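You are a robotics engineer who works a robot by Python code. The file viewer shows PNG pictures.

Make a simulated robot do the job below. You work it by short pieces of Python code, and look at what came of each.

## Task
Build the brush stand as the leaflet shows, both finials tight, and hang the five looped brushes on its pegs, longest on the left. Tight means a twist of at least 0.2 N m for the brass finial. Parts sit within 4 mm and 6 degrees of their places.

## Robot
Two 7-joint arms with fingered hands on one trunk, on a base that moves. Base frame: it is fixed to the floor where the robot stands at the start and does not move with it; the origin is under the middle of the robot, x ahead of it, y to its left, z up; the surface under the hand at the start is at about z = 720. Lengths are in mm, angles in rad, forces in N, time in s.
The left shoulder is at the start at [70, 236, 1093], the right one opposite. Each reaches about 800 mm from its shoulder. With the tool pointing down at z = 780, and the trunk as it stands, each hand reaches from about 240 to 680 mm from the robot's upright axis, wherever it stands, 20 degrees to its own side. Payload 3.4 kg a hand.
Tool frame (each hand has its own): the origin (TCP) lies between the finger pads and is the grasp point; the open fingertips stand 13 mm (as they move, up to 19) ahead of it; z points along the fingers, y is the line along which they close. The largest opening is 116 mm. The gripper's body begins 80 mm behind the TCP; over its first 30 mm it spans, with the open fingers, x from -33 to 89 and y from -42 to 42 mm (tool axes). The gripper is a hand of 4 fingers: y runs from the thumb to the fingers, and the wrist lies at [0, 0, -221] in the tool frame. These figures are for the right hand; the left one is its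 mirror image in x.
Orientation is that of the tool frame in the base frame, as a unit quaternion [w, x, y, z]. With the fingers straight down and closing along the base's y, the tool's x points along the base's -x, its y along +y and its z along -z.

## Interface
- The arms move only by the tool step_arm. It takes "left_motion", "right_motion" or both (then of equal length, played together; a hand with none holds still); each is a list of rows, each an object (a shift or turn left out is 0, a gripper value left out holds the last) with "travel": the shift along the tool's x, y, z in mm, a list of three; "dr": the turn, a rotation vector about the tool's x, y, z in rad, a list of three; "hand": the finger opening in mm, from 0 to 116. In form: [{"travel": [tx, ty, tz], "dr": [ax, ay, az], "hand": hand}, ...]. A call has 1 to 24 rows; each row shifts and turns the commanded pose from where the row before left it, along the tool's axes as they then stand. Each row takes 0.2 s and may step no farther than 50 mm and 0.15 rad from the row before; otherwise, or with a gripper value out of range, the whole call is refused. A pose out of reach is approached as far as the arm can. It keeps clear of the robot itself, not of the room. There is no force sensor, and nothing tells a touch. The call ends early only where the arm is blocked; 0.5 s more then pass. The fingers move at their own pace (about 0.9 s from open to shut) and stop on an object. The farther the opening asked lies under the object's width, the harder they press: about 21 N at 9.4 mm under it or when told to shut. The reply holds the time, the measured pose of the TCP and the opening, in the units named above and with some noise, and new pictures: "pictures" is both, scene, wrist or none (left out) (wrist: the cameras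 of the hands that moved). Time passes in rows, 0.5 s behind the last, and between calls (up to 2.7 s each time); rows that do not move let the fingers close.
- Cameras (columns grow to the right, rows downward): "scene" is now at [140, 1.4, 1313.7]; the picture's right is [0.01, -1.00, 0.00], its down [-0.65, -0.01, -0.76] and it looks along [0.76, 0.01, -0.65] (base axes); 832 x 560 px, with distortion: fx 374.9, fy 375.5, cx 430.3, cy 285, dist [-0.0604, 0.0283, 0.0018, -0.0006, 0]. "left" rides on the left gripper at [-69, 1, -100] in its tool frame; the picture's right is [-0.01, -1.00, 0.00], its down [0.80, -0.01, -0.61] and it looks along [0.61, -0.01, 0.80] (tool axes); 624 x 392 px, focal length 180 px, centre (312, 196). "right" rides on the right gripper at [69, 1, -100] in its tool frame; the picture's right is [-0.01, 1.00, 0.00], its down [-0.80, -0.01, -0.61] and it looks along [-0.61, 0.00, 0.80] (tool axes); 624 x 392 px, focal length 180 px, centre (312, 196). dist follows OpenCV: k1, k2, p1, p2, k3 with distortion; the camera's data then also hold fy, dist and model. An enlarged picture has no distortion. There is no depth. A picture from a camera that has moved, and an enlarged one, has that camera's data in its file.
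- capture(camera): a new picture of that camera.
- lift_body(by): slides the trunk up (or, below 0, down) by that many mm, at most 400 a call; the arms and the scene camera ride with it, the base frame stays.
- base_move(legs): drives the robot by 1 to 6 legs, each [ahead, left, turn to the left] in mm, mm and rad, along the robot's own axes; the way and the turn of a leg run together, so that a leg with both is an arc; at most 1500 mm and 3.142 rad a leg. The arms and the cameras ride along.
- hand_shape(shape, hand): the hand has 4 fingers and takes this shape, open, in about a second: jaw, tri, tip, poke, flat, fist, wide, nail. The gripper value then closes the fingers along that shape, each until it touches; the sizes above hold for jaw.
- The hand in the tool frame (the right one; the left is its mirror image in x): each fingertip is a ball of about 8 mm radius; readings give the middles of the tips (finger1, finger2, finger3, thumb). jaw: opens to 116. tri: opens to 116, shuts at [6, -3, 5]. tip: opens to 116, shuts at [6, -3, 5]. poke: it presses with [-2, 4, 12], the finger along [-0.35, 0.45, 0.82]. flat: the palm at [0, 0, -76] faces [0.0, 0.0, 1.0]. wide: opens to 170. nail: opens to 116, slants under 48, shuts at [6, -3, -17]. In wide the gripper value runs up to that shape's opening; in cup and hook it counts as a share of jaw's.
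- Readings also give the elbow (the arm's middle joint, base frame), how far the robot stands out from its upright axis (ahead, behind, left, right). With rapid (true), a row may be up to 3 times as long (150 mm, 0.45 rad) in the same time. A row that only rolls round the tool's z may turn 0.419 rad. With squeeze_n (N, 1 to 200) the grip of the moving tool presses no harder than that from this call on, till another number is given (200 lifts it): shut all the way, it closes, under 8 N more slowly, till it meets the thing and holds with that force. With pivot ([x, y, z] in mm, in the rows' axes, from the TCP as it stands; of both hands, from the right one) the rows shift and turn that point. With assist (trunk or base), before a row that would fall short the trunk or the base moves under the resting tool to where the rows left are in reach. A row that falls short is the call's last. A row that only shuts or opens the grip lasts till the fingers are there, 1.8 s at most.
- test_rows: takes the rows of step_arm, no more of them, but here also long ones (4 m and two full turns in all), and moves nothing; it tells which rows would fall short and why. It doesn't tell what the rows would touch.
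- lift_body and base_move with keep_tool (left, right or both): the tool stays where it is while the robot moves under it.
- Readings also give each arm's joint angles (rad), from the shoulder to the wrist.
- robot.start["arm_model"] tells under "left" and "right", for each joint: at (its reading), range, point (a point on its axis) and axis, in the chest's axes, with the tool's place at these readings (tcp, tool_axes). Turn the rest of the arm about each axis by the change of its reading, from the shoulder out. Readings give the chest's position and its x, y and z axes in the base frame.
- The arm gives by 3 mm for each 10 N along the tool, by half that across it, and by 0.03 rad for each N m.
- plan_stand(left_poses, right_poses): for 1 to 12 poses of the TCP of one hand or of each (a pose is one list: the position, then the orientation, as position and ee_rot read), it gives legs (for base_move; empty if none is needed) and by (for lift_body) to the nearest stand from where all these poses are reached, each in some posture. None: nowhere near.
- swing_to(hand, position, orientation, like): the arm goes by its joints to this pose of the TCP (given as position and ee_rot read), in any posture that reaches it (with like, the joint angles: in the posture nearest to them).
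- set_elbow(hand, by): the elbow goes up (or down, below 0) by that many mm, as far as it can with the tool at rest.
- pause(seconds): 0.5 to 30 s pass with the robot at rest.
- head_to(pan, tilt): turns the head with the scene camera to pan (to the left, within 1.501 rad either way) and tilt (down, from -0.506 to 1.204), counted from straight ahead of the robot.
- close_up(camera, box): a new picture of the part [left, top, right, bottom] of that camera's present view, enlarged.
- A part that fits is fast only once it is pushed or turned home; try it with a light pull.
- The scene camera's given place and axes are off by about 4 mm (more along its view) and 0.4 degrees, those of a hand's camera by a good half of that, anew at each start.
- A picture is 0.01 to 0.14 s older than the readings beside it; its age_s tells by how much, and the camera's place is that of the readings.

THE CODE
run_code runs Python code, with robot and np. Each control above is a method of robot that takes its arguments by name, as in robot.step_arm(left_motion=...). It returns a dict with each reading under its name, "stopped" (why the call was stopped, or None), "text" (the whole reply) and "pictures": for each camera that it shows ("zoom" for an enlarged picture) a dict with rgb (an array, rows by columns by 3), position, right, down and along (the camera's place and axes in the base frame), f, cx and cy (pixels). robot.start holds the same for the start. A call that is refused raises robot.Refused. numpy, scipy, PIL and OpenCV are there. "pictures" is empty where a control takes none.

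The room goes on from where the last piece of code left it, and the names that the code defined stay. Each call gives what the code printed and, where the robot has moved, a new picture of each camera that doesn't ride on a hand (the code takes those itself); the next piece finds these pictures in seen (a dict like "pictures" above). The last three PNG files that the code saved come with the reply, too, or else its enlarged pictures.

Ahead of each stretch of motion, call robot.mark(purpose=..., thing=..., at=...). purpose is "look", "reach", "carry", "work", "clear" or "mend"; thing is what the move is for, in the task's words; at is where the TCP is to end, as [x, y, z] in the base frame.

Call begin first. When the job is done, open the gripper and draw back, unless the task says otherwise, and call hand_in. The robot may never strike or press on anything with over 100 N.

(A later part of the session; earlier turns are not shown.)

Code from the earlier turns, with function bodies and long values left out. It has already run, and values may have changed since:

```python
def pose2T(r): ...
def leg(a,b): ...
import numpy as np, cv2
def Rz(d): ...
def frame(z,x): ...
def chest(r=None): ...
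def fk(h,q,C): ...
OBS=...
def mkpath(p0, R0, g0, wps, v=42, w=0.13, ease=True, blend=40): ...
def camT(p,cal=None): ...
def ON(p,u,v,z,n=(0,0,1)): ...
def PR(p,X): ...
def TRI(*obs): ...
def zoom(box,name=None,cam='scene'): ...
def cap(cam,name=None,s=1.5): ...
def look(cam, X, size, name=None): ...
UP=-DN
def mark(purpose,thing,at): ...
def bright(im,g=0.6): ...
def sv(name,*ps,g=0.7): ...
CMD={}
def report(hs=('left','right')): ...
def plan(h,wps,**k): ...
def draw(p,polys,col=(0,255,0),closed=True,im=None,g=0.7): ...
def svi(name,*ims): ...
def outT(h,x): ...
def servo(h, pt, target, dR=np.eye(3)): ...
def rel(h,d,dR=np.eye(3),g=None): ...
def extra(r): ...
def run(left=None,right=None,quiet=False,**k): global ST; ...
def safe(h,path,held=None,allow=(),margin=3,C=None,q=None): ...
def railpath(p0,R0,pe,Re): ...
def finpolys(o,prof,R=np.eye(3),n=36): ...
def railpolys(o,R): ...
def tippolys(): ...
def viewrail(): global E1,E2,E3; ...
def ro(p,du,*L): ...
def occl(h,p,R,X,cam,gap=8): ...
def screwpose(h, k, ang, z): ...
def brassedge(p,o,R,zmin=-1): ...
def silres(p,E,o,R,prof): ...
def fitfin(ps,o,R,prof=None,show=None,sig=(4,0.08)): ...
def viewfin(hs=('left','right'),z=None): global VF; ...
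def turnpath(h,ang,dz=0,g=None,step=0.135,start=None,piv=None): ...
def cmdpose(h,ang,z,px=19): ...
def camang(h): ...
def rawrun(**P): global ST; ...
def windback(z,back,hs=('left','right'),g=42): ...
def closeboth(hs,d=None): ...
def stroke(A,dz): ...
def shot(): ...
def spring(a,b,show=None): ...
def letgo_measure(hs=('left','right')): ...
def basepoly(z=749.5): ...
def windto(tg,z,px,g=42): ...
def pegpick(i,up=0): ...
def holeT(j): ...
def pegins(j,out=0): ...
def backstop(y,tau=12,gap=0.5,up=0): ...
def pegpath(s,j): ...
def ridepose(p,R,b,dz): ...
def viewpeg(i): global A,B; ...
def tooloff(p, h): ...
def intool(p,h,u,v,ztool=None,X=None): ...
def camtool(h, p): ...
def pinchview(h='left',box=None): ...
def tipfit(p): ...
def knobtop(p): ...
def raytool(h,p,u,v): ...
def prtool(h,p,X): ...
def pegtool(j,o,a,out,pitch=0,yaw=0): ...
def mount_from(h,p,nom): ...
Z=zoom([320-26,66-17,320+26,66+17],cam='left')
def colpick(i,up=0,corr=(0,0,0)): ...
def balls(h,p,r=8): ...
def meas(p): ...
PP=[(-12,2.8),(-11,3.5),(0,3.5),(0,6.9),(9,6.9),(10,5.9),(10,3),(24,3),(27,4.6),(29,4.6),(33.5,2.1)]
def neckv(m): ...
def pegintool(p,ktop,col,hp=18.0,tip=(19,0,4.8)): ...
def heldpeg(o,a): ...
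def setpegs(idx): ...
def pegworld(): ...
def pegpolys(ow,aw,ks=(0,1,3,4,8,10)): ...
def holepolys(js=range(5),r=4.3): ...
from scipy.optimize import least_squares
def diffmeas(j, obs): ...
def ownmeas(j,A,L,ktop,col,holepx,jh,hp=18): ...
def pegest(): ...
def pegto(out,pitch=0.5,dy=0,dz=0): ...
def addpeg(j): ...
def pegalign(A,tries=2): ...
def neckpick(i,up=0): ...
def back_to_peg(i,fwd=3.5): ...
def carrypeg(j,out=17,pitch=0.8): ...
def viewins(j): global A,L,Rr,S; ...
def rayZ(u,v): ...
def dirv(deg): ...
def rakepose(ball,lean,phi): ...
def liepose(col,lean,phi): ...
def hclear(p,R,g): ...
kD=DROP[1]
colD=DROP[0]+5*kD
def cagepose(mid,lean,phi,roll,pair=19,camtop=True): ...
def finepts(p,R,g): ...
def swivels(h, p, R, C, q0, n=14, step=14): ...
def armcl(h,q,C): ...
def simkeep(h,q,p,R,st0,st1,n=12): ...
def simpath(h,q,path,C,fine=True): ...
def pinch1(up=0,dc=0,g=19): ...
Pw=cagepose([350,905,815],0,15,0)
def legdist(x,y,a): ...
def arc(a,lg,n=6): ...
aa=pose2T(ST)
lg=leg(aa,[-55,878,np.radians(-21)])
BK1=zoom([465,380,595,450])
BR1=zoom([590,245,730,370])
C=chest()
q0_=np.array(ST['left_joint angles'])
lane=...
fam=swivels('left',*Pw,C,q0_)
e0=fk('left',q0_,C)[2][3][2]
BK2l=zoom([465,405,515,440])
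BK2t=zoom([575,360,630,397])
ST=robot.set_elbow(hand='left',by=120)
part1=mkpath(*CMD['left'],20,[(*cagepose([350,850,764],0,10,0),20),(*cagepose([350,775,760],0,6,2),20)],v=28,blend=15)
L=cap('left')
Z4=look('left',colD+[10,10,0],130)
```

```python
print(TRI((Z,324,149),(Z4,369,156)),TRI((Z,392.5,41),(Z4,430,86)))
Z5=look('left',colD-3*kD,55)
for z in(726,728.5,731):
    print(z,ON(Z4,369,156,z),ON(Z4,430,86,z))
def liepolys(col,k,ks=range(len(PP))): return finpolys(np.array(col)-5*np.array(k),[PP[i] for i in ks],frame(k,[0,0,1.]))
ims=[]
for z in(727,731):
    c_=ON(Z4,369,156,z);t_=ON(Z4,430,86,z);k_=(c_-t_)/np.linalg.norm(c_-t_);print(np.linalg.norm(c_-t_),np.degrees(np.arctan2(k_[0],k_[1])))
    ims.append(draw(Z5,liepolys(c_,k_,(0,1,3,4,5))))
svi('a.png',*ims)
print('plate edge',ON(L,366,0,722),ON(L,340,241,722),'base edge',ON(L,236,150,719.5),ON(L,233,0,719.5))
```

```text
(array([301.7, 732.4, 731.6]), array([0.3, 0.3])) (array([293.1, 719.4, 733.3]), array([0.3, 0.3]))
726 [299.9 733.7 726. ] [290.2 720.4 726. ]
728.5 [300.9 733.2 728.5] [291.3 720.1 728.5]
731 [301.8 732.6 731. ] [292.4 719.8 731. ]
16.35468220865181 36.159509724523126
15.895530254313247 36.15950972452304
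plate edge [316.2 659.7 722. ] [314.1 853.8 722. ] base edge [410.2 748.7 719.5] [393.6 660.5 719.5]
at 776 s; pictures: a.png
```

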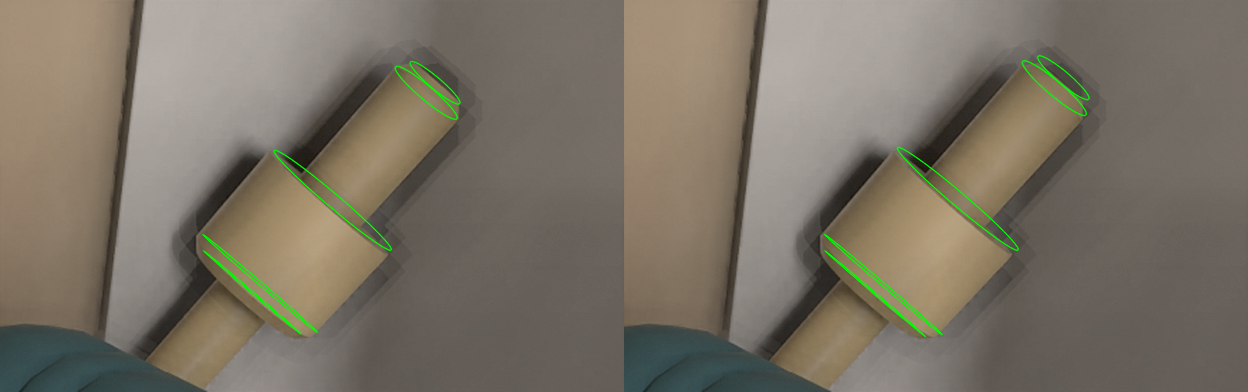

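```python
colD=np.array([301.8,732.4,731.5]);kD=dirv(34);cD=np.array([kD[1],-kD[0],0])
def pinch1(up=0,dc=0,g=19): return (*cagepose(np.r_[colD[:2]-0.5*kD[:2],724.3+9.5+(g/2+8)*np.sin(np.radians(14))+up]+dc*cD,28,5,14),g)
part2=plan('left',[(*cagepose([338,730,759],14,5,6),20),pinch1(17,4.5,21)],v=18,blend=15)
simpath('left',np.array(ST['left_joint angles']),part2+mkpath(*part2[-1],[pinch1(0,0,20)],v=6),chest())
run(left=part2)
A=zoom([313-60,200-50,313+60,200+25],cam='left')
svi('a.png',draw(A,liepolys(colD,kD+[0,0,-0.11],(0,3,4,8))+balls('left',A)),bright(cap('left')['rgb'],0.7))
```

```text
left 12 err 0.1 lim 0.56 q [1.18, 0.21, -1.62, 1.42, 1.47, -1.42, 1.11] elbow [ 341. 1005. 1022.] {'hand-strutL': (5, 11), 'arm-leaf': (16, 8), 'arm-pegin0': (18, 0), 'arm-pegin1': (14, 2), 'arm-pegin2': (20, 3), 'hand-table': (5, 11), 'hand-plate': (4, 11)}
left at [296.3 713.2 761.5] off cmd [-1.6  0.8  0.3] mrad [-4.1  2.8 -4.8] gap 20.6 q [1.22, 0.22, -1.61, 1.47, 1.5, -1.44, 1.13] elbow [ 347.3 1004.  1031.7]
at 778 s; pictures: scene, a.png
```

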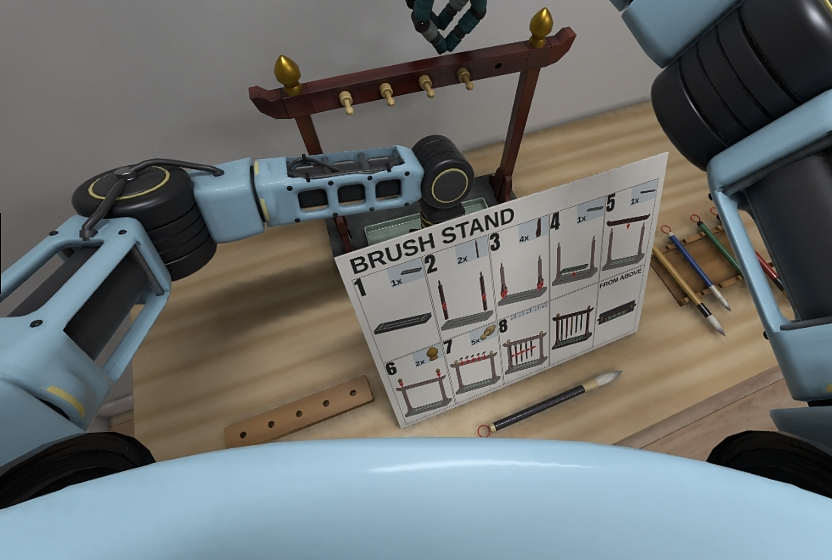

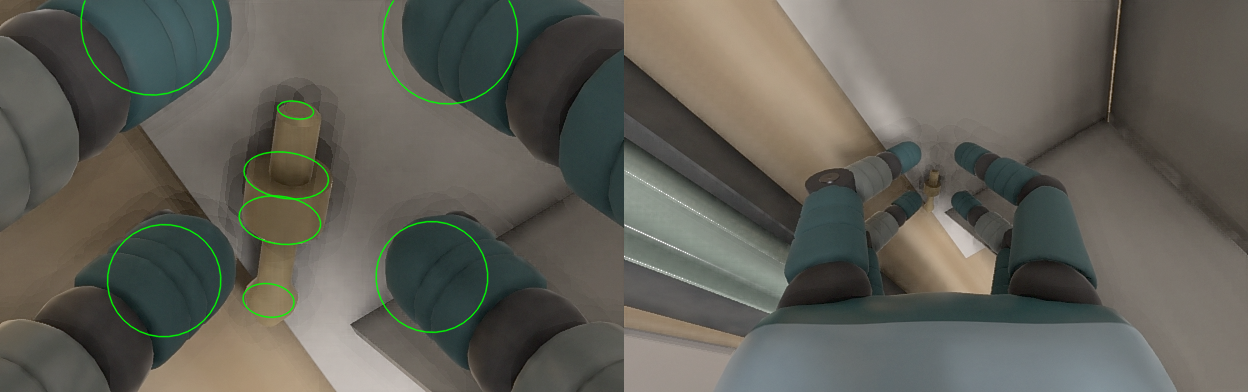

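```python
def pinchworld(p,uv=None):
    # pinch point as the hand camera itself sees it, in that picture's world
    c,M=camT(p);d=np.array([(311.5-304.2)/1400.1,(202-164.8)/1400.1,1]);return c+M@d*138.1
pw=pinchworld(A);print(pw,outT('left',np.array([19,0,4.8])))
colA=ON(A,285,196,731.5);print(colA)
tgt=colA+2*cD-0.5*kD+[0,0,6.8]
t=servo('left',pw,tgt);print(tgt-pw)
path=plan('left',[(t[0]+[0,0,5]+0.8*cD,t[1],20),(t[0],t[1],20)],v=6,blend=2)
simpath('left',np.array(ST['left_joint angles']),path,chest())
run(left=path)
print(ST['left_fingertips'])
A=zoom([313-60,200-50,313+60,200+25],cam='left');print(pinchworld(A)-colA)
svi('a.png',bright(A['rgb'],0.6),bright(cap('left')['rgb'],0.7))
```

```text
[301.9 732.2 751.7] [303.7 730.2 755.2]
[301.1 732.1 731.5]
[  0.6  -1.7 -13.4]
   left 4 err 0.1 lim 0.56 q [1.2, 0.19, -1.62, 1.41, 1.49, -1.43, 1.1] elbow [ 343. 1001. 1023.] {'hand-table': (9, 3), 'hand-strutL': (9, 0), 'hand-plate': (9, 3), 'arm-leaf': (17, 0)}
left at [297.4 711.4 747. ] off cmd [-1.   0.7 -0.8] mrad [-3.6  2.8 -0.9] gap 20.7 q [1.2, 0.2, -1.62, 1.43, 1.48, -1.42, 1.11] elbow [ 342.4 1004.5 1023.4]
[[-19.3, 18.1, 4.3], [19.6, 17.7, 4.1], [19.4, -18.8, 5.1], [-18.1, -17.5, 4.9]]
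[ 2.5 -1.9  6.2]
at 779 s; pictures: scene, a.png
```

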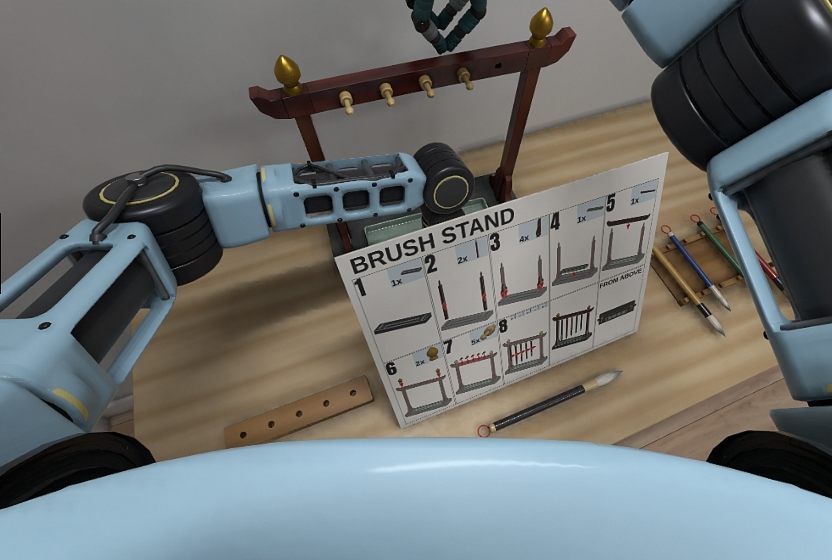

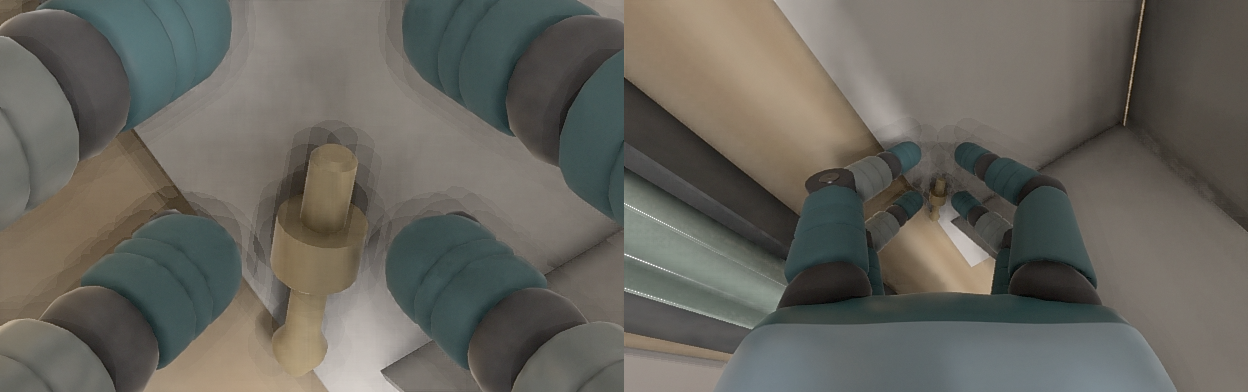

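```python
run(left=[rel('left',-0.8*cD-0.8*kD+[0,0,-1.5],g=16),rel('left',-0.8*cD-0.8*kD+[0,0,-1.5],g=9)]+[rel('left',-0.8*cD-0.8*kD+[0,0,-1.5],g=9)]*2,squeeze_n=4)
print(ST['left_fingertips'])
A=zoom([313-60,200-50,313+60,200+25],cam='left');print(pinchworld(A)-colA)
svi('a.png',bright(A['rgb'],0.6),bright(pinchview()['rgb'],0.6))
```

```text
left at [295.6 709.6 745.3] off cmd [-1.7 -0.9 -1. ] mrad [-3.6  2.8 -0.9] gap 8.2 q [1.2, 0.2, -1.62, 1.42, 1.48, -1.42, 1.11] elbow [ 344.7 1004.3 1023.3]
[[-19.9, 11.4, 3.9], [18.6, 11.4, 4.8], [18.8, -15.9, 5.7], [-18.3, -12.5, 5.4]]
[ 0.5 -1.7  4.9]
at 781 s; pictures: scene, a.png
```

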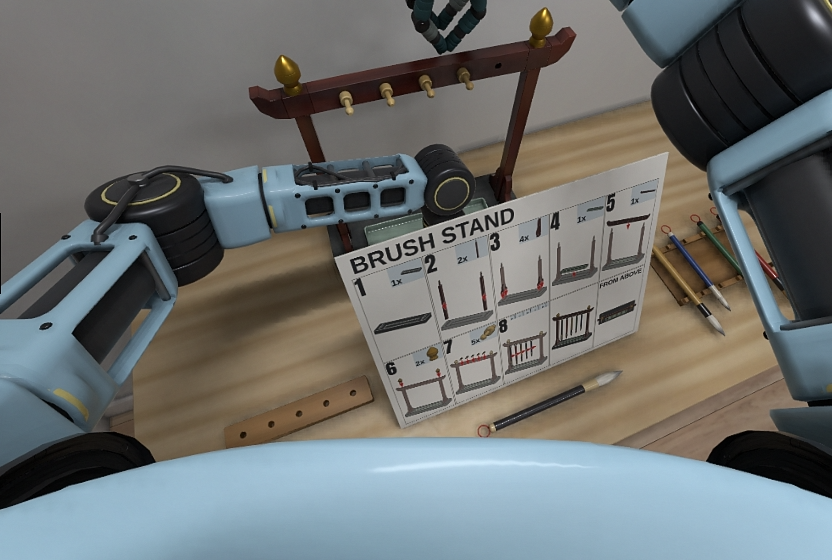

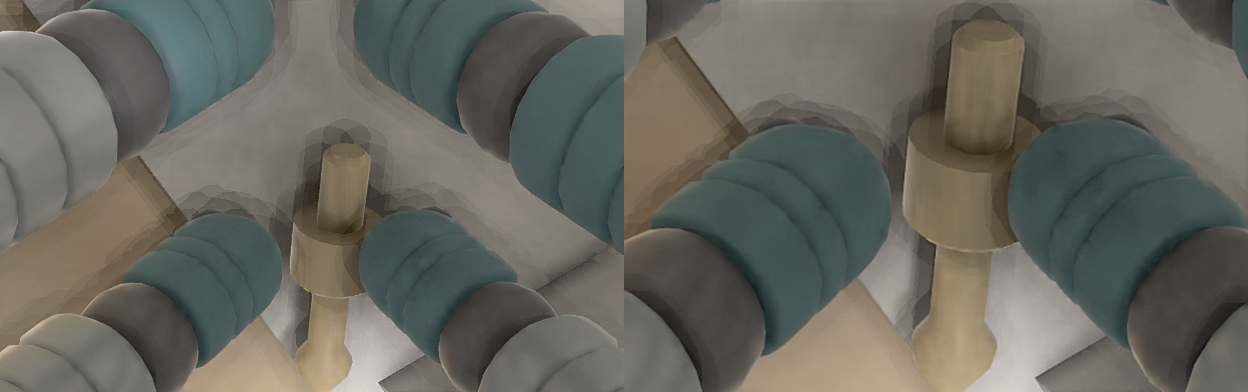

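```python
run(left=[(*CMD['left'],0)],squeeze_n=3,quiet=True)
print(ST['left_fingertips']);A0=pinchview()
m0=CMD['left'][0]+CMD['left'][1]@[19,0,4.5];print(m0)
seg1=plan('left',[(*cagepose(m0+[16,-6,-1.0],26,5,9),0),(*cagepose(m0+[36,-6,-3.6],20,5,3),0)],v=6,blend=6)
simpath('left',np.array(ST['left_joint angles']),seg1,chest())
run(left=seg1,squeeze_n=3)
print(ST['left_fingertips'])
A=pinchview()
svi('a.png',bright(A0['rgb'],0.6),bright(A['rgb'],0.6));sv('b.png',cap('left'))
```

```text
[[-19.0, 6.9, 5.1], [18.3, 6.4, 4.1], [19.6, -7.9, 4.0], [-17.5, -4.8, 5.1]]
[304.7 727.6 740.4]
   left 8 err 0.1 lim 0.59 q [1.22, 0.25, -1.65, 1.49, 1.32, -1.32, 1.29] elbow [ 348. 1016. 1028.] {'hand-table': (8, 6), 'hand-strutL': (14, 0), 'hand-plate': (9, 0), 'arm-leaf': (17, 7), 'hand-trayin': (22, 7)}
left at [328.7 704.  750.7] off cmd [-6.  -0.   7.8] mrad [ 4.7 17.5 -4.8] gap 0.2 q [1.22, 0.25, -1.63, 1.5, 1.33, -1.34, 1.29] elbow [ 345.3 1015.9 1029.6]
[[-19.0, 6.9, 5.1], [19.0, 2.3, 3.1], [19.6, -15.6, 6.1], [-17.9, -4.6, 4.4]]
at 784 s; pictures: scene, a.png, b.png
```

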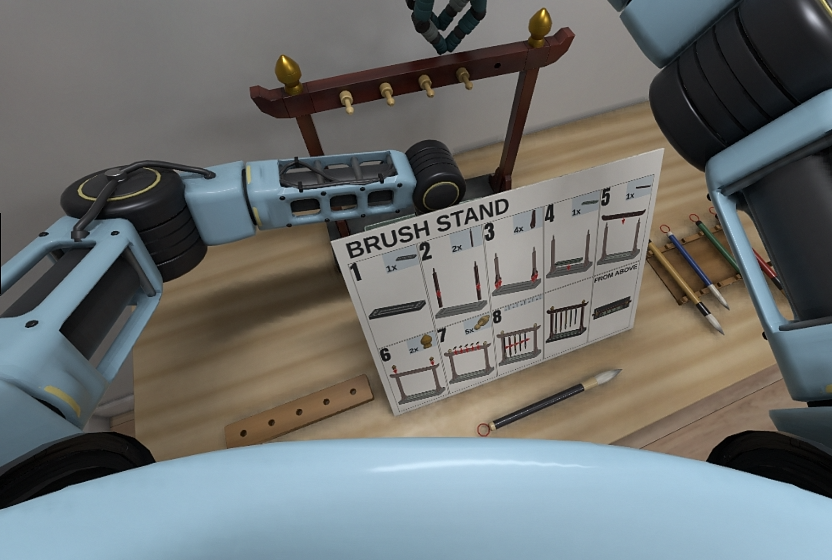

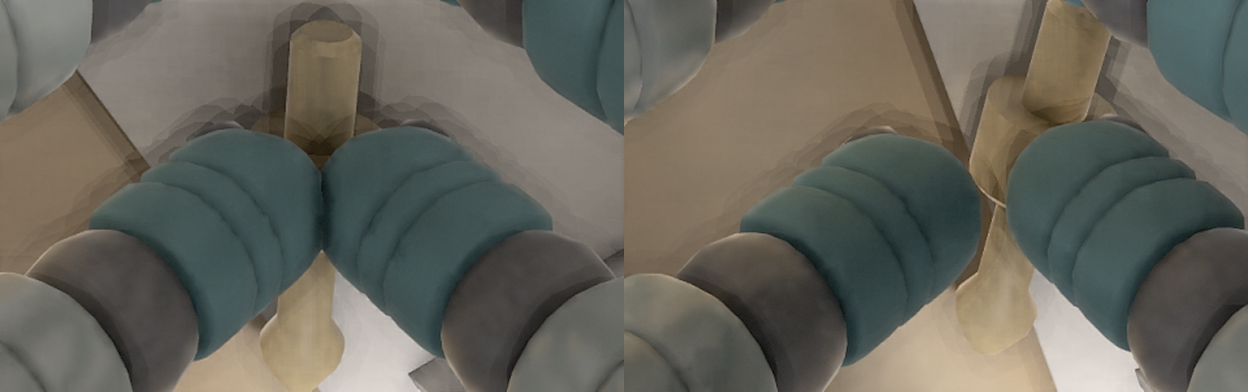

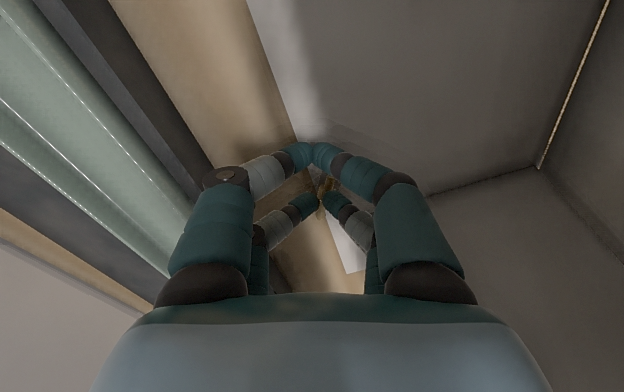

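```python
S=cap('scene')
Za=zoom([315,220,395,274]);Zb=zoom([365,385,445,439]);Zc=zoom([620,130,700,184]);Zd=zoom([600,300,680,354])
def grid(p,step=100):
    im=bright(p['rgb'],0.7).copy()
    for x in range(0,im.shape[1],step): cv2.line(im,(x,0),(x,8),(255,0,0),1);cv2.putText(im,str(x),(x,22),0,0.45,(255,0,0),1)
    for y in range(0,im.shape[0],step): cv2.line(im,(0,y),(8,y),(255,0,0),1);cv2.putText(im,str(y),(10,y+4),0,0.45,(255,0,0),1)
    return im
svi('a.png',grid(Za),grid(Zb));svi('b.png',grid(Zc),grid(Zd))
print(ON(S,331,240,987),ON(S,396,414,721),ON(S,663,149,987),ON(S,634,329,721))
print(ON(S,335,255,987),ON(S,402,427,721),ON(S,667,153,987),ON(S,638,332,721))
sv('c.png',zoom([300,100,520,250]))
```

```text
[292.  852.9 987. ] [144.1 855.6 721. ] [276.2 440.4 987. ] [126.7 435.7 721. ]
[272.7 853.6 987. ] [123.1 853.2 721. ] [268.8 440.  987. ] [119.7 432.4 721. ]
at 784 s; pictures: a.png, b.png, c.png
```

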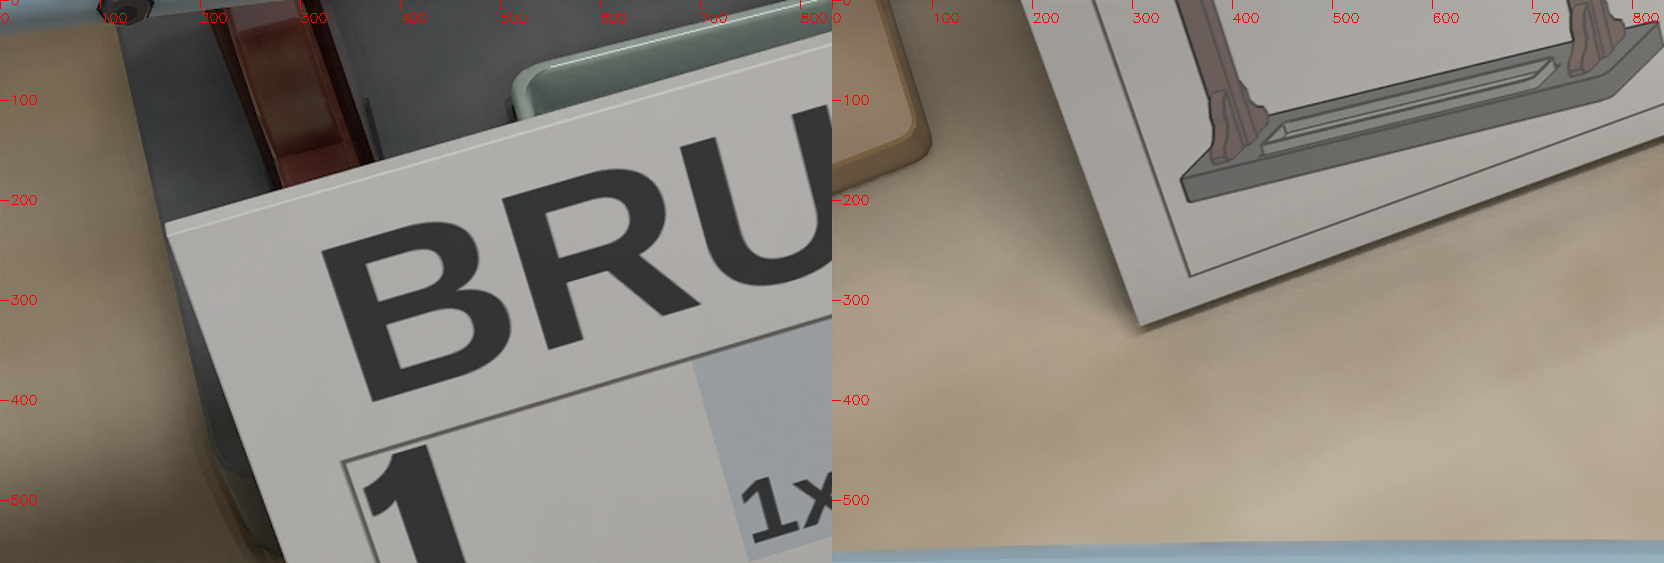

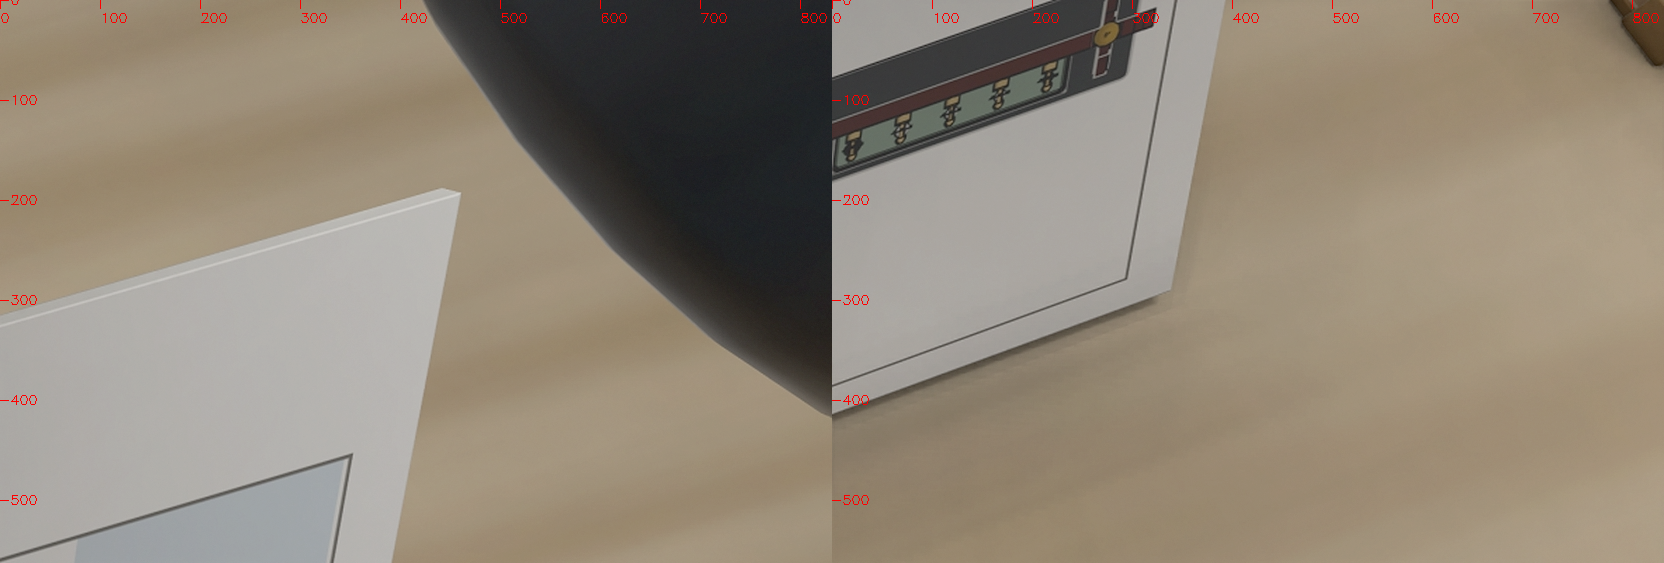

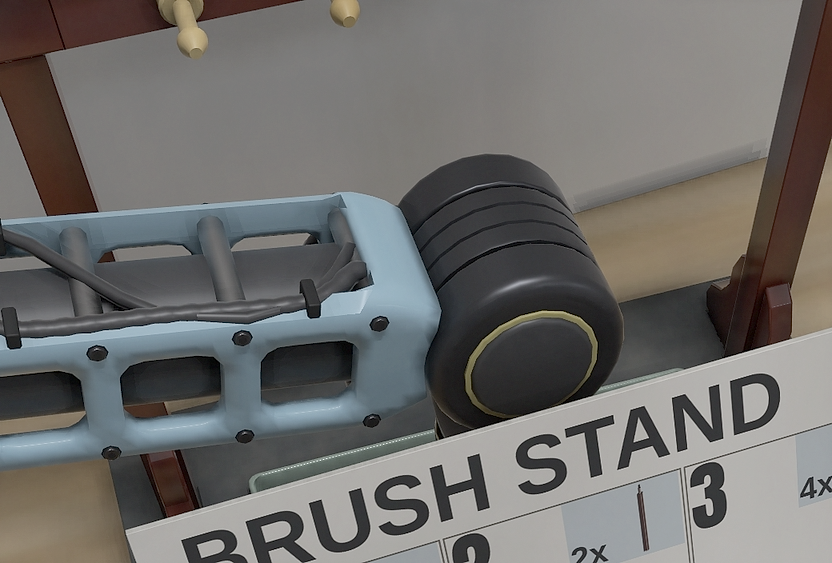

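```python
LEAF0={k:OBS[k] for k in('leaf','strutL','strutR','plate')}
def setleaf(dxL,dxR):
    M=Rz(-np.degrees((dxL-dxR)/420));c=np.array([200,644,0.]);d=np.array([(dxL+dxR)/2,0,0])
    for k,(p,R,hs) in LEAF0.items(): OBS[k]=(c+d+M@(np.array(p,float)-c),M@np.array(R,float),hs)
setleaf(20,7)
mark('mend','dropped peg',CMD['left'][0]+[-5,0,12])
run(left=[rel('left',[-3,0,4]),rel('left',[-5,0,9]),rel('left',[-5,0,12],g=10),rel('left',[-5,0,12],g=24),rel('left',[-5,0,12],g=24)],squeeze_n=3)
print(ST['left_fingertips'])
A=zoom([313-60,200-50,313+60,200+25],cam='left');print(pinchworld(A))
svi('a.png',bright(A['rgb'],0.6),bright(cap('left')['rgb'],0.6))
```

```text
left at [329.3 704.8 753.7] off cmd [-0.3  0.8 -1.2] mrad [ 2.3  1.3 -2.2] gap 23.8 q [1.24, 0.26, -1.65, 1.54, 1.33, -1.33, 1.32] elbow [ 351.7 1017.4 1036.4]
[[-19.0, 20.5, 4.9], [17.9, 20.1, 4.6], [19.0, -19.3, 5.1], [-17.9, -20.6, 4.5]]
[333.6 724.  743.7]
at 786 s; pictures: scene, a.png
```

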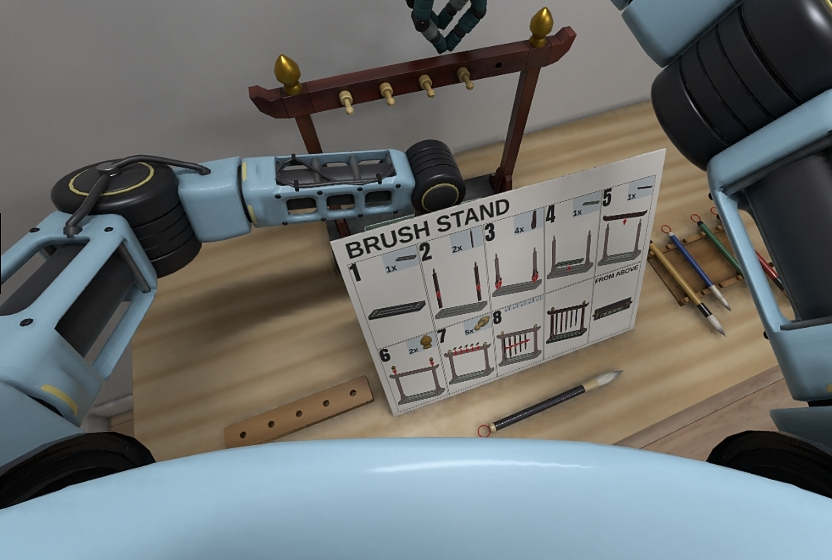

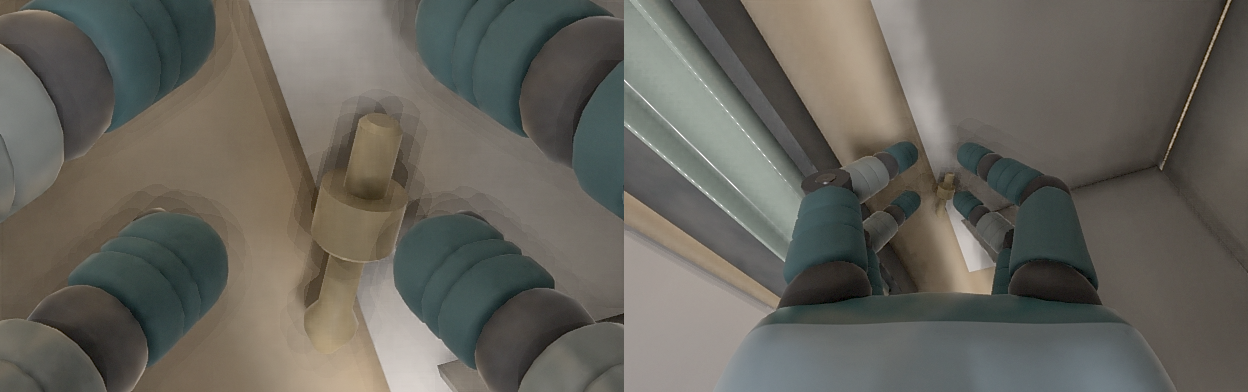

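```python
Z6=zoom([322-26,192-24,322+26,192+24],cam='left');print(Z6['f'],Z6['cx'],Z6['cy'])
im=cv2.resize(bright(Z6['rgb'],0.5),None,fx=2,fy=2,interpolation=cv2.INTER_CUBIC)
def gridim(im,step=100):
    im=im.copy()
    for x in range(0,im.shape[1],step): cv2.line(im,(x,0),(x,8),(255,0,0),1);cv2.putText(im,str(x),(x,22),0,0.45,(255,0,0),1)
    for y in range(0,im.shape[0],step): cv2.line(im,(0,y),(8,y),(255,0,0),1);cv2.putText(im,str(y),(10,y+4),0,0.45,(255,0,0),1)
    return im
svi('a.png',gridim(im))
print('strut tip',ON(A,438,365,724.3),'plate edge',ON(A,250,0,724.3),ON(A,390,391,724.3))
```

```text
1466.0 230.3 228.7
strut tip [322.4 766.9 724.3] plate edge [329.7 689.5 724.3] [332.7 769.6 724.3]
at 786 s; pictures: a.png
```

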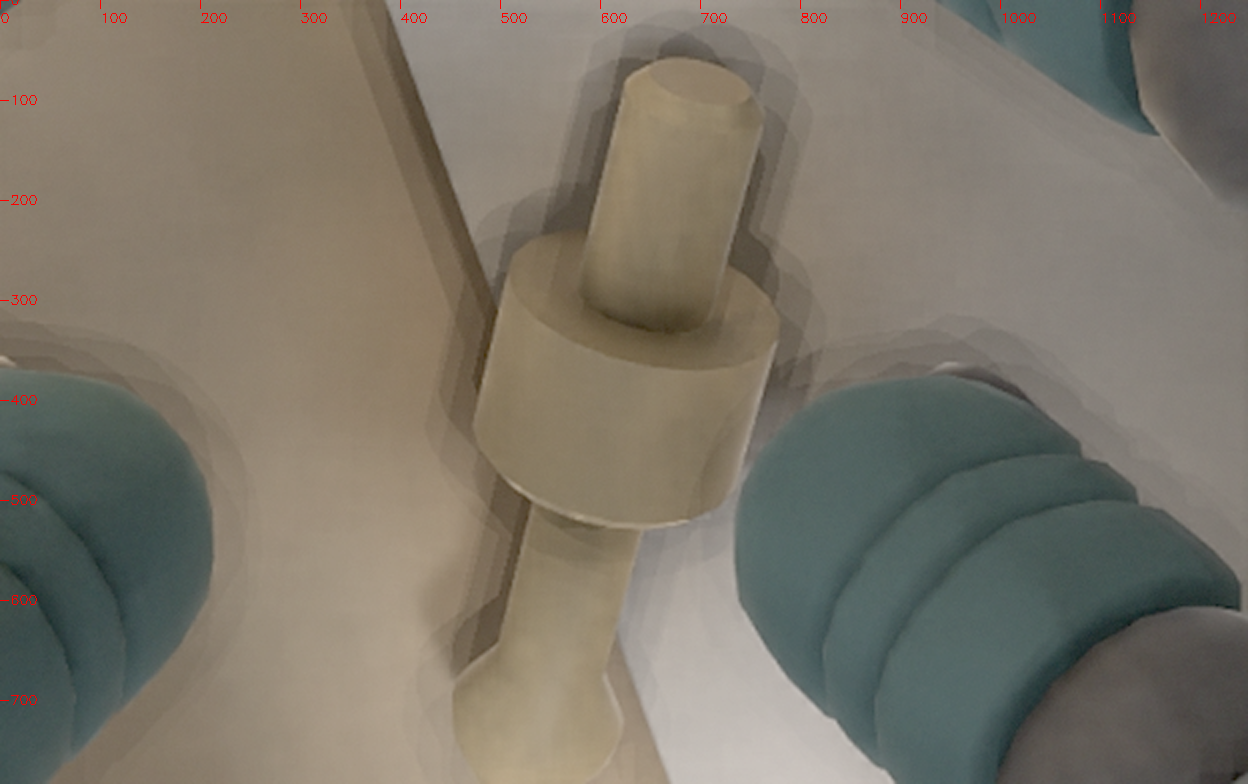

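```python
PP=[(-12,2.7),(-11,3.5),(0,3.5),(0,7),(9,7),(10,6),(10,3),(24,3),(27,4.6),(29,4.6),(33.5,2.1)]
def fitpeg(p,axpts,dia,x0):
    # axpts: (station along the axis, pixel); dia: (station, radius, width in px); x0: collar-bottom centre, azimuth, tilt
    c=camT(p)[0];al=camT(p)[1][:,2]
    def kv(x): return dirv(x[3])*np.cos(np.radians(x[4]))+UP*np.sin(np.radians(x[4]))
    def res(x):
        k=kv(x);r=[]
        for s,uv in axpts: r+=list(PR(p,(x[:3]+s*k)[None])[0]-uv)
        for s,rad,w in dia: r.append(3*(2*rad*p['f']/((x[:3]+s*k-c)@al)-w))
        return r
    s=least_squares(res,x0);return s.x[:3],kv(s.x),s.x[3:],np.round(s.fun,1).tolist()
f=fitpeg(Z6,[(-12,np.array([692,82])/2),(0,np.array([644,299])/2),(9,np.array([606,455])/2),(28,np.array([538,708])/2)],[(0,7,138),(9,7,135)],[325,722,733,32,-10]);print(f)
svi('a.png',draw(Z6,finpolys(f[0],[PP[i] for i in(0,3,4,8,9,10)],frame(f[1],[0,0,1.])),g=0.5))
colE=f[0]+4.5*f[1];print(colE,pinchworld(Z6),outT('left',np.array([19,0,4.8])))
```

```text
(array([323.4, 722.7, 729.6]), array([ 0.5,  0.9, -0.1]), array([29.4, -3.5]), [0.6, 3.7, -1.1, -0.7, 0.2, -6.8, 0.3, 3.7, 2.6, -2.4])
[325.6 726.6 729.3] [333.6 724.  743.6] [335.4 722.3 747.3]
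at 786 s; pictures: a.png
```

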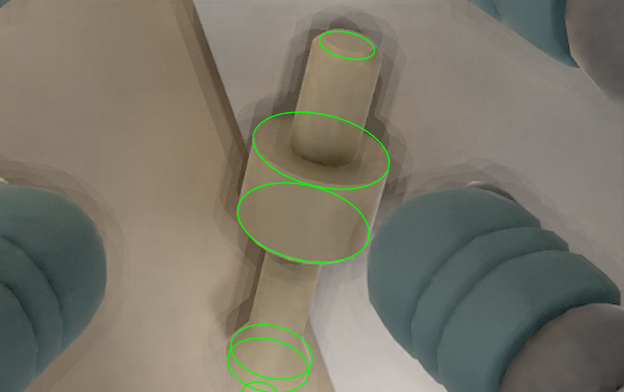

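```python
kE=dirv(29.5);cE=np.array([kE[1],-kE[0],0])
Rg=cagepose([0,0,0],29,4,5)[1];dR=Rg@CMD['left'][1].T
pw=pinchworld(Z6);tgt=np.array([326.0,726.0,733.5])
def servoR(h,pt,target,Rg):
    p,R=servo(h,pt,target,Rg@CMD[h][1].T);return p,R
t=servoR('left',pw,tgt,Rg)
path=plan('left',[(t[0]+[0,0,9],t[1],23),(t[0],t[1],21)],v=5,blend=4)
simpath('left',np.array(ST['left_joint angles']),path,chest())
m1=t[0]+t[1]@[19,0,4.5]
outl=mkpath(t[0],t[1],10,[(t[0]+[0,0,8],t[1],10),(*cagepose(m1+[22,-6,14],18,4,3),10),(*cagepose([365,740,752],0,5,0),10),(*cagepose([364,830,754],0,8,0),10),(*cagepose([355,905,752],0,8,0),10)],v=20,blend=10)
simpath('left',np.array(ST['left_joint angles']),outl,chest())
run(left=path)
print(ST['left_fingertips'])
A=pinchview();print(pinchworld(A))
svi('a.png',bright(A['rgb'],0.55),bright(cap('left')['rgb'],0.6))
```

```text
left 6 err 0.1 lim 0.62 q [1.24, 0.22, -1.67, 1.48, 1.36, -1.35, 1.15] elbow [ 346. 1008. 1031.] {'hand-leaf': (8, 2), 'hand-table': (9, 5), 'hand-strutL': (8, 4), 'hand-plate': (10, 5), 'arm-leaf': (-9, 2)}
   left 14 err 0.1 lim 0.4 q [1.22, 0.98, -1.68, 2.11, 1.19, -1.19, 1.55] elbow [ 323. 1209. 1060.] {'hand-leaf': (10, 0), 'hand-table': (18, 0), 'hand-strutL': (11, 0), 'hand-plate': (19, 0), 'arm-leaf': (-6, 0), 'arm-pegin2': (20, 2), 'hand-base': (14, 4), 'hand-trayin': (14, 4), 'arm-pegin0': (16, 6), 'arm-pegin1': (15, 4), 'hand-buLf': (20, 8)}
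left at [318.3 706.3 742.1] off cmd [-1.  -0.3 -2.3] mrad [-5.7 -0.6  0.3] gap 21.7 q [1.23, 0.23, -1.66, 1.51, 1.35, -1.35, 1.16] elbow [ 346.7 1012.6 1028.2]
[[-19.3, 18.6, 5.1], [19.1, 19.2, 4.8], [18.6, -18.5, 5.1], [-17.8, -19.3, 3.7]]
[326.9 726.  734.1]
at 788 s; pictures: scene, a.png
```

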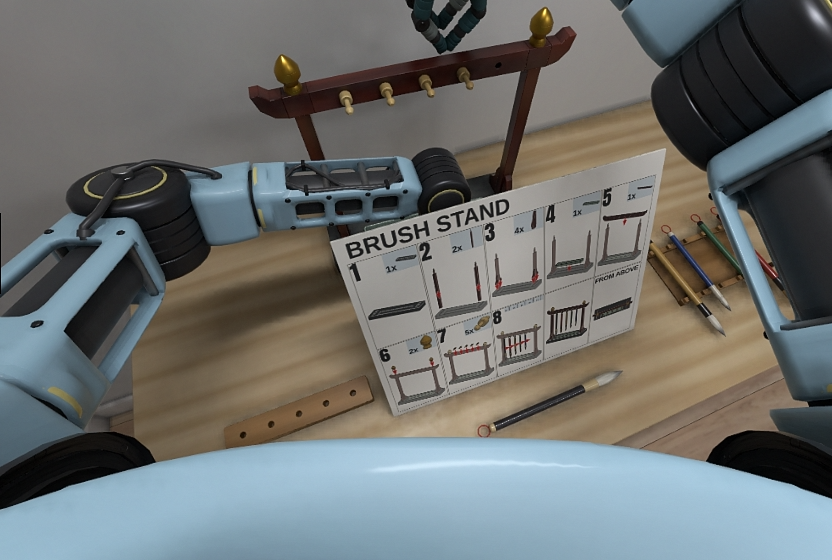

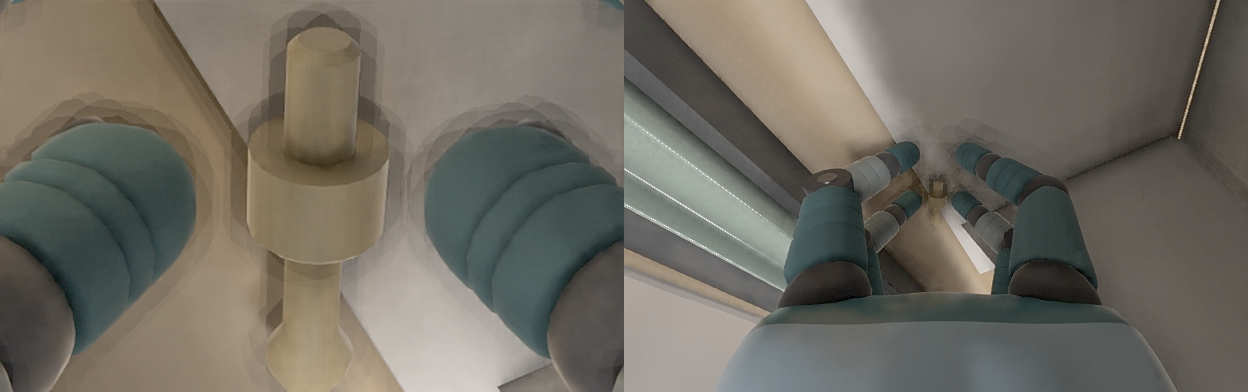

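```python
run(left=[rel('left',0.5*kE-0.3*cE+[0,0,-1.8]),rel('left',0.9*kE-0.5*cE+[0,0,-3.4]),rel('left',0.9*kE-0.5*cE+[0,0,-3.4])])
print(ST['left_fingertips'])
A=pinchview();print(pinchworld(A))
svi('a.png',gridim(cv2.resize(bright(A['rgb'],0.55),None,fx=2,fy=2,interpolation=cv2.INTER_CUBIC)))
```

```text
left at [318. 708. 740.] off cmd [-1.3  0.4 -1. ] mrad [-9.1  1.3  2.4] gap 21.7 q [1.22, 0.24, -1.67, 1.51, 1.35, -1.34, 1.16] elbow [ 343.  1012.5 1029.7]
[[-19.3, 18.6, 5.1], [19.1, 19.2, 4.8], [18.6, -18.5, 5.1], [-17.8, -19.3, 3.7]]
[326.4 727.3 728.6]
at 789 s; pictures: scene, a.png
```

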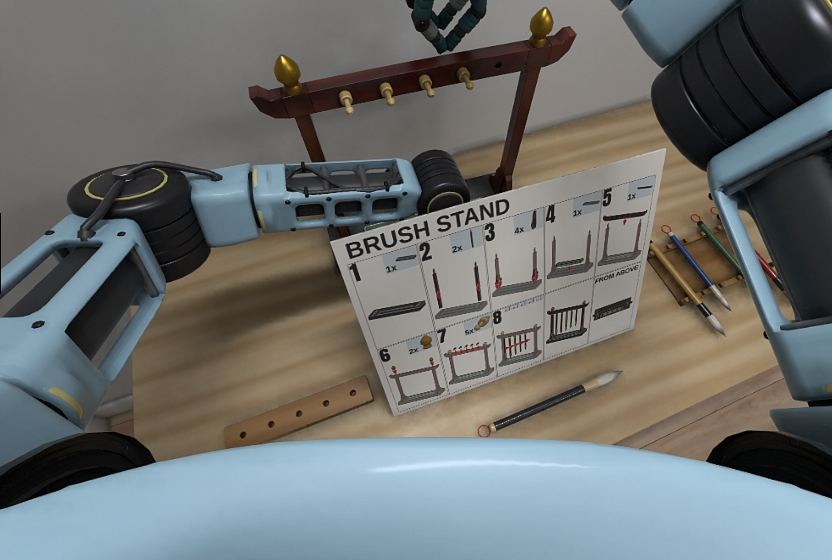

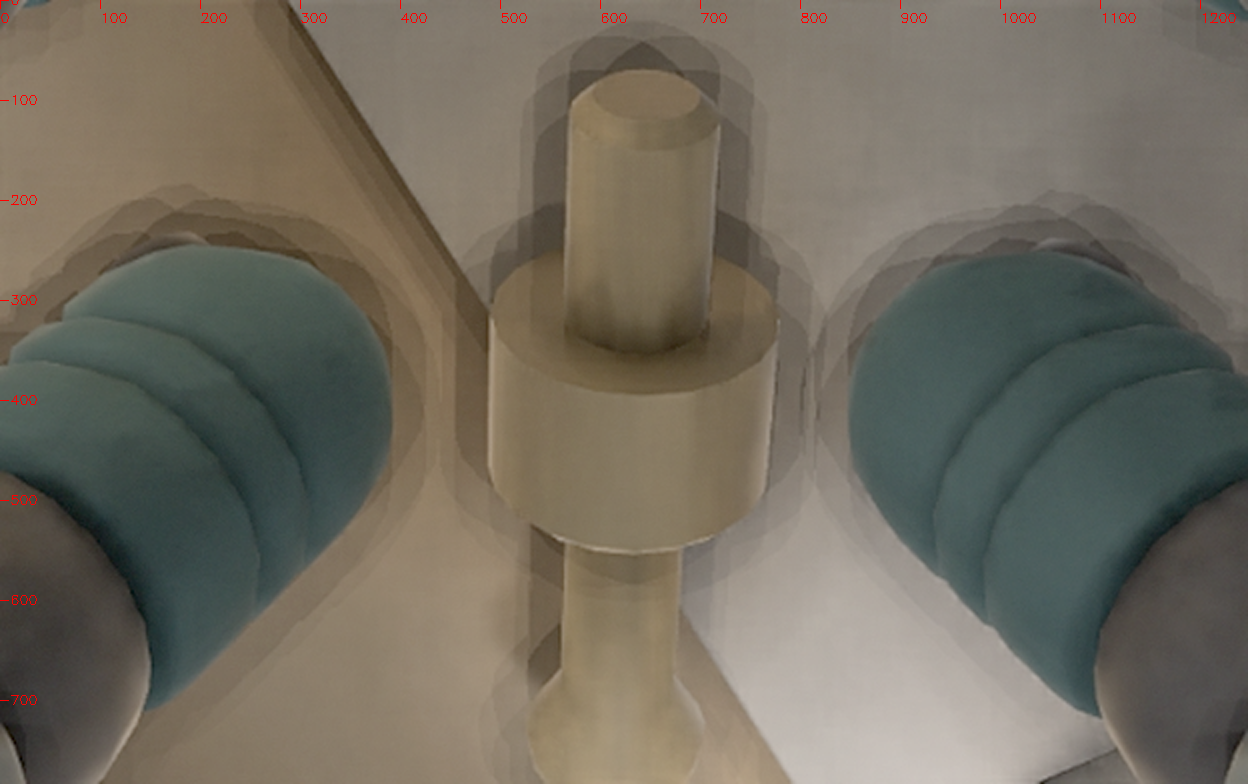

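```python
run(left=[rel('left',[0,0,-1.4])]*2)
print(ST['left_fingertips'])
A=pinchview()
svi('a.png',gridim(cv2.resize(bright(A['rgb'],0.55),None,fx=2,fy=2,interpolation=cv2.INTER_CUBIC)))
```

```text
left at [317.8 707.  737.6] off cmd [-1.4 -0.7 -2. ] mrad [-6.6 -2.4  0.3] gap 21.7 q [1.22, 0.23, -1.67, 1.51, 1.34, -1.34, 1.16] elbow [ 348.9 1012.2 1028.3]
[[-19.3, 18.6, 5.1], [19.1, 19.2, 4.8], [18.6, -18.5, 5.1], [-17.8, -19.3, 3.7]]
at 789 s; pictures: scene, a.png
```

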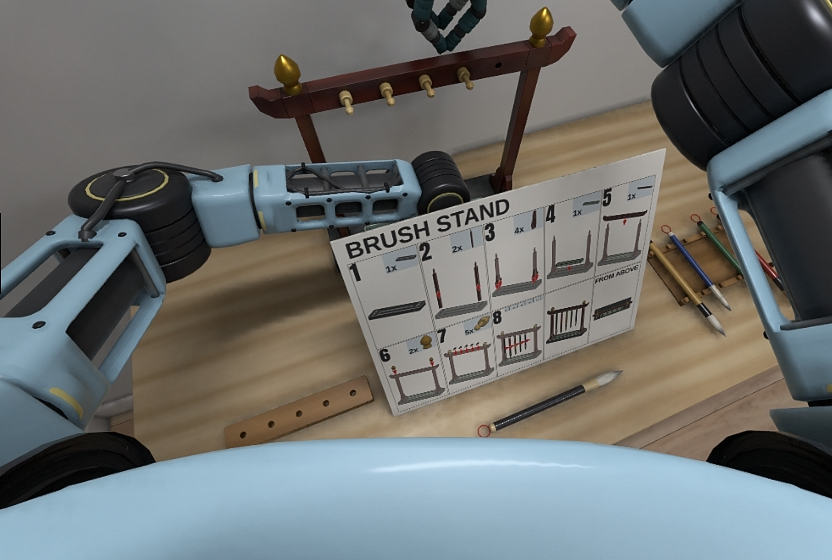

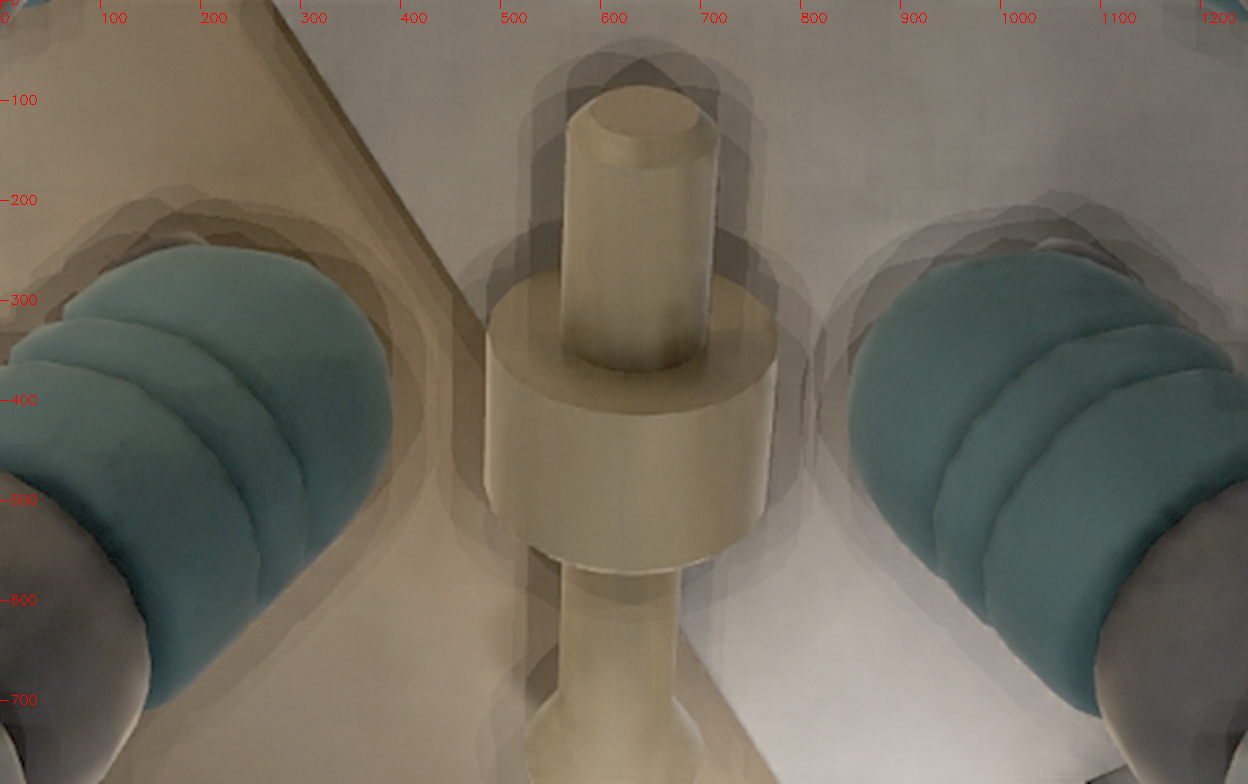

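```python
run(left=[rel('left',[0,0,0],g=15),rel('left',[0,0,0],g=8)]+[rel('left',[0,0,0],g=8)]*3,squeeze_n=5)
print(ST['left_fingertips'])
A=pinchview()
svi('a.png',gridim(cv2.resize(bright(A['rgb'],0.55),None,fx=2,fy=2,interpolation=cv2.INTER_CUBIC)))
```

```text
left at [317.9 707.  738. ] off cmd [-1.4 -0.7 -1.6] mrad [-6.6 -2.4  0.3] gap 6.8 q [1.22, 0.23, -1.67, 1.5, 1.34, -1.34, 1.16] elbow [ 348.9 1012.2 1028.3]
[[-19.1, 12.2, 5.1], [19.1, 13.5, 4.4], [18.9, -12.8, 5.3], [-18.0, -12.2, 4.5]]
at 791 s; pictures: scene, a.png
```

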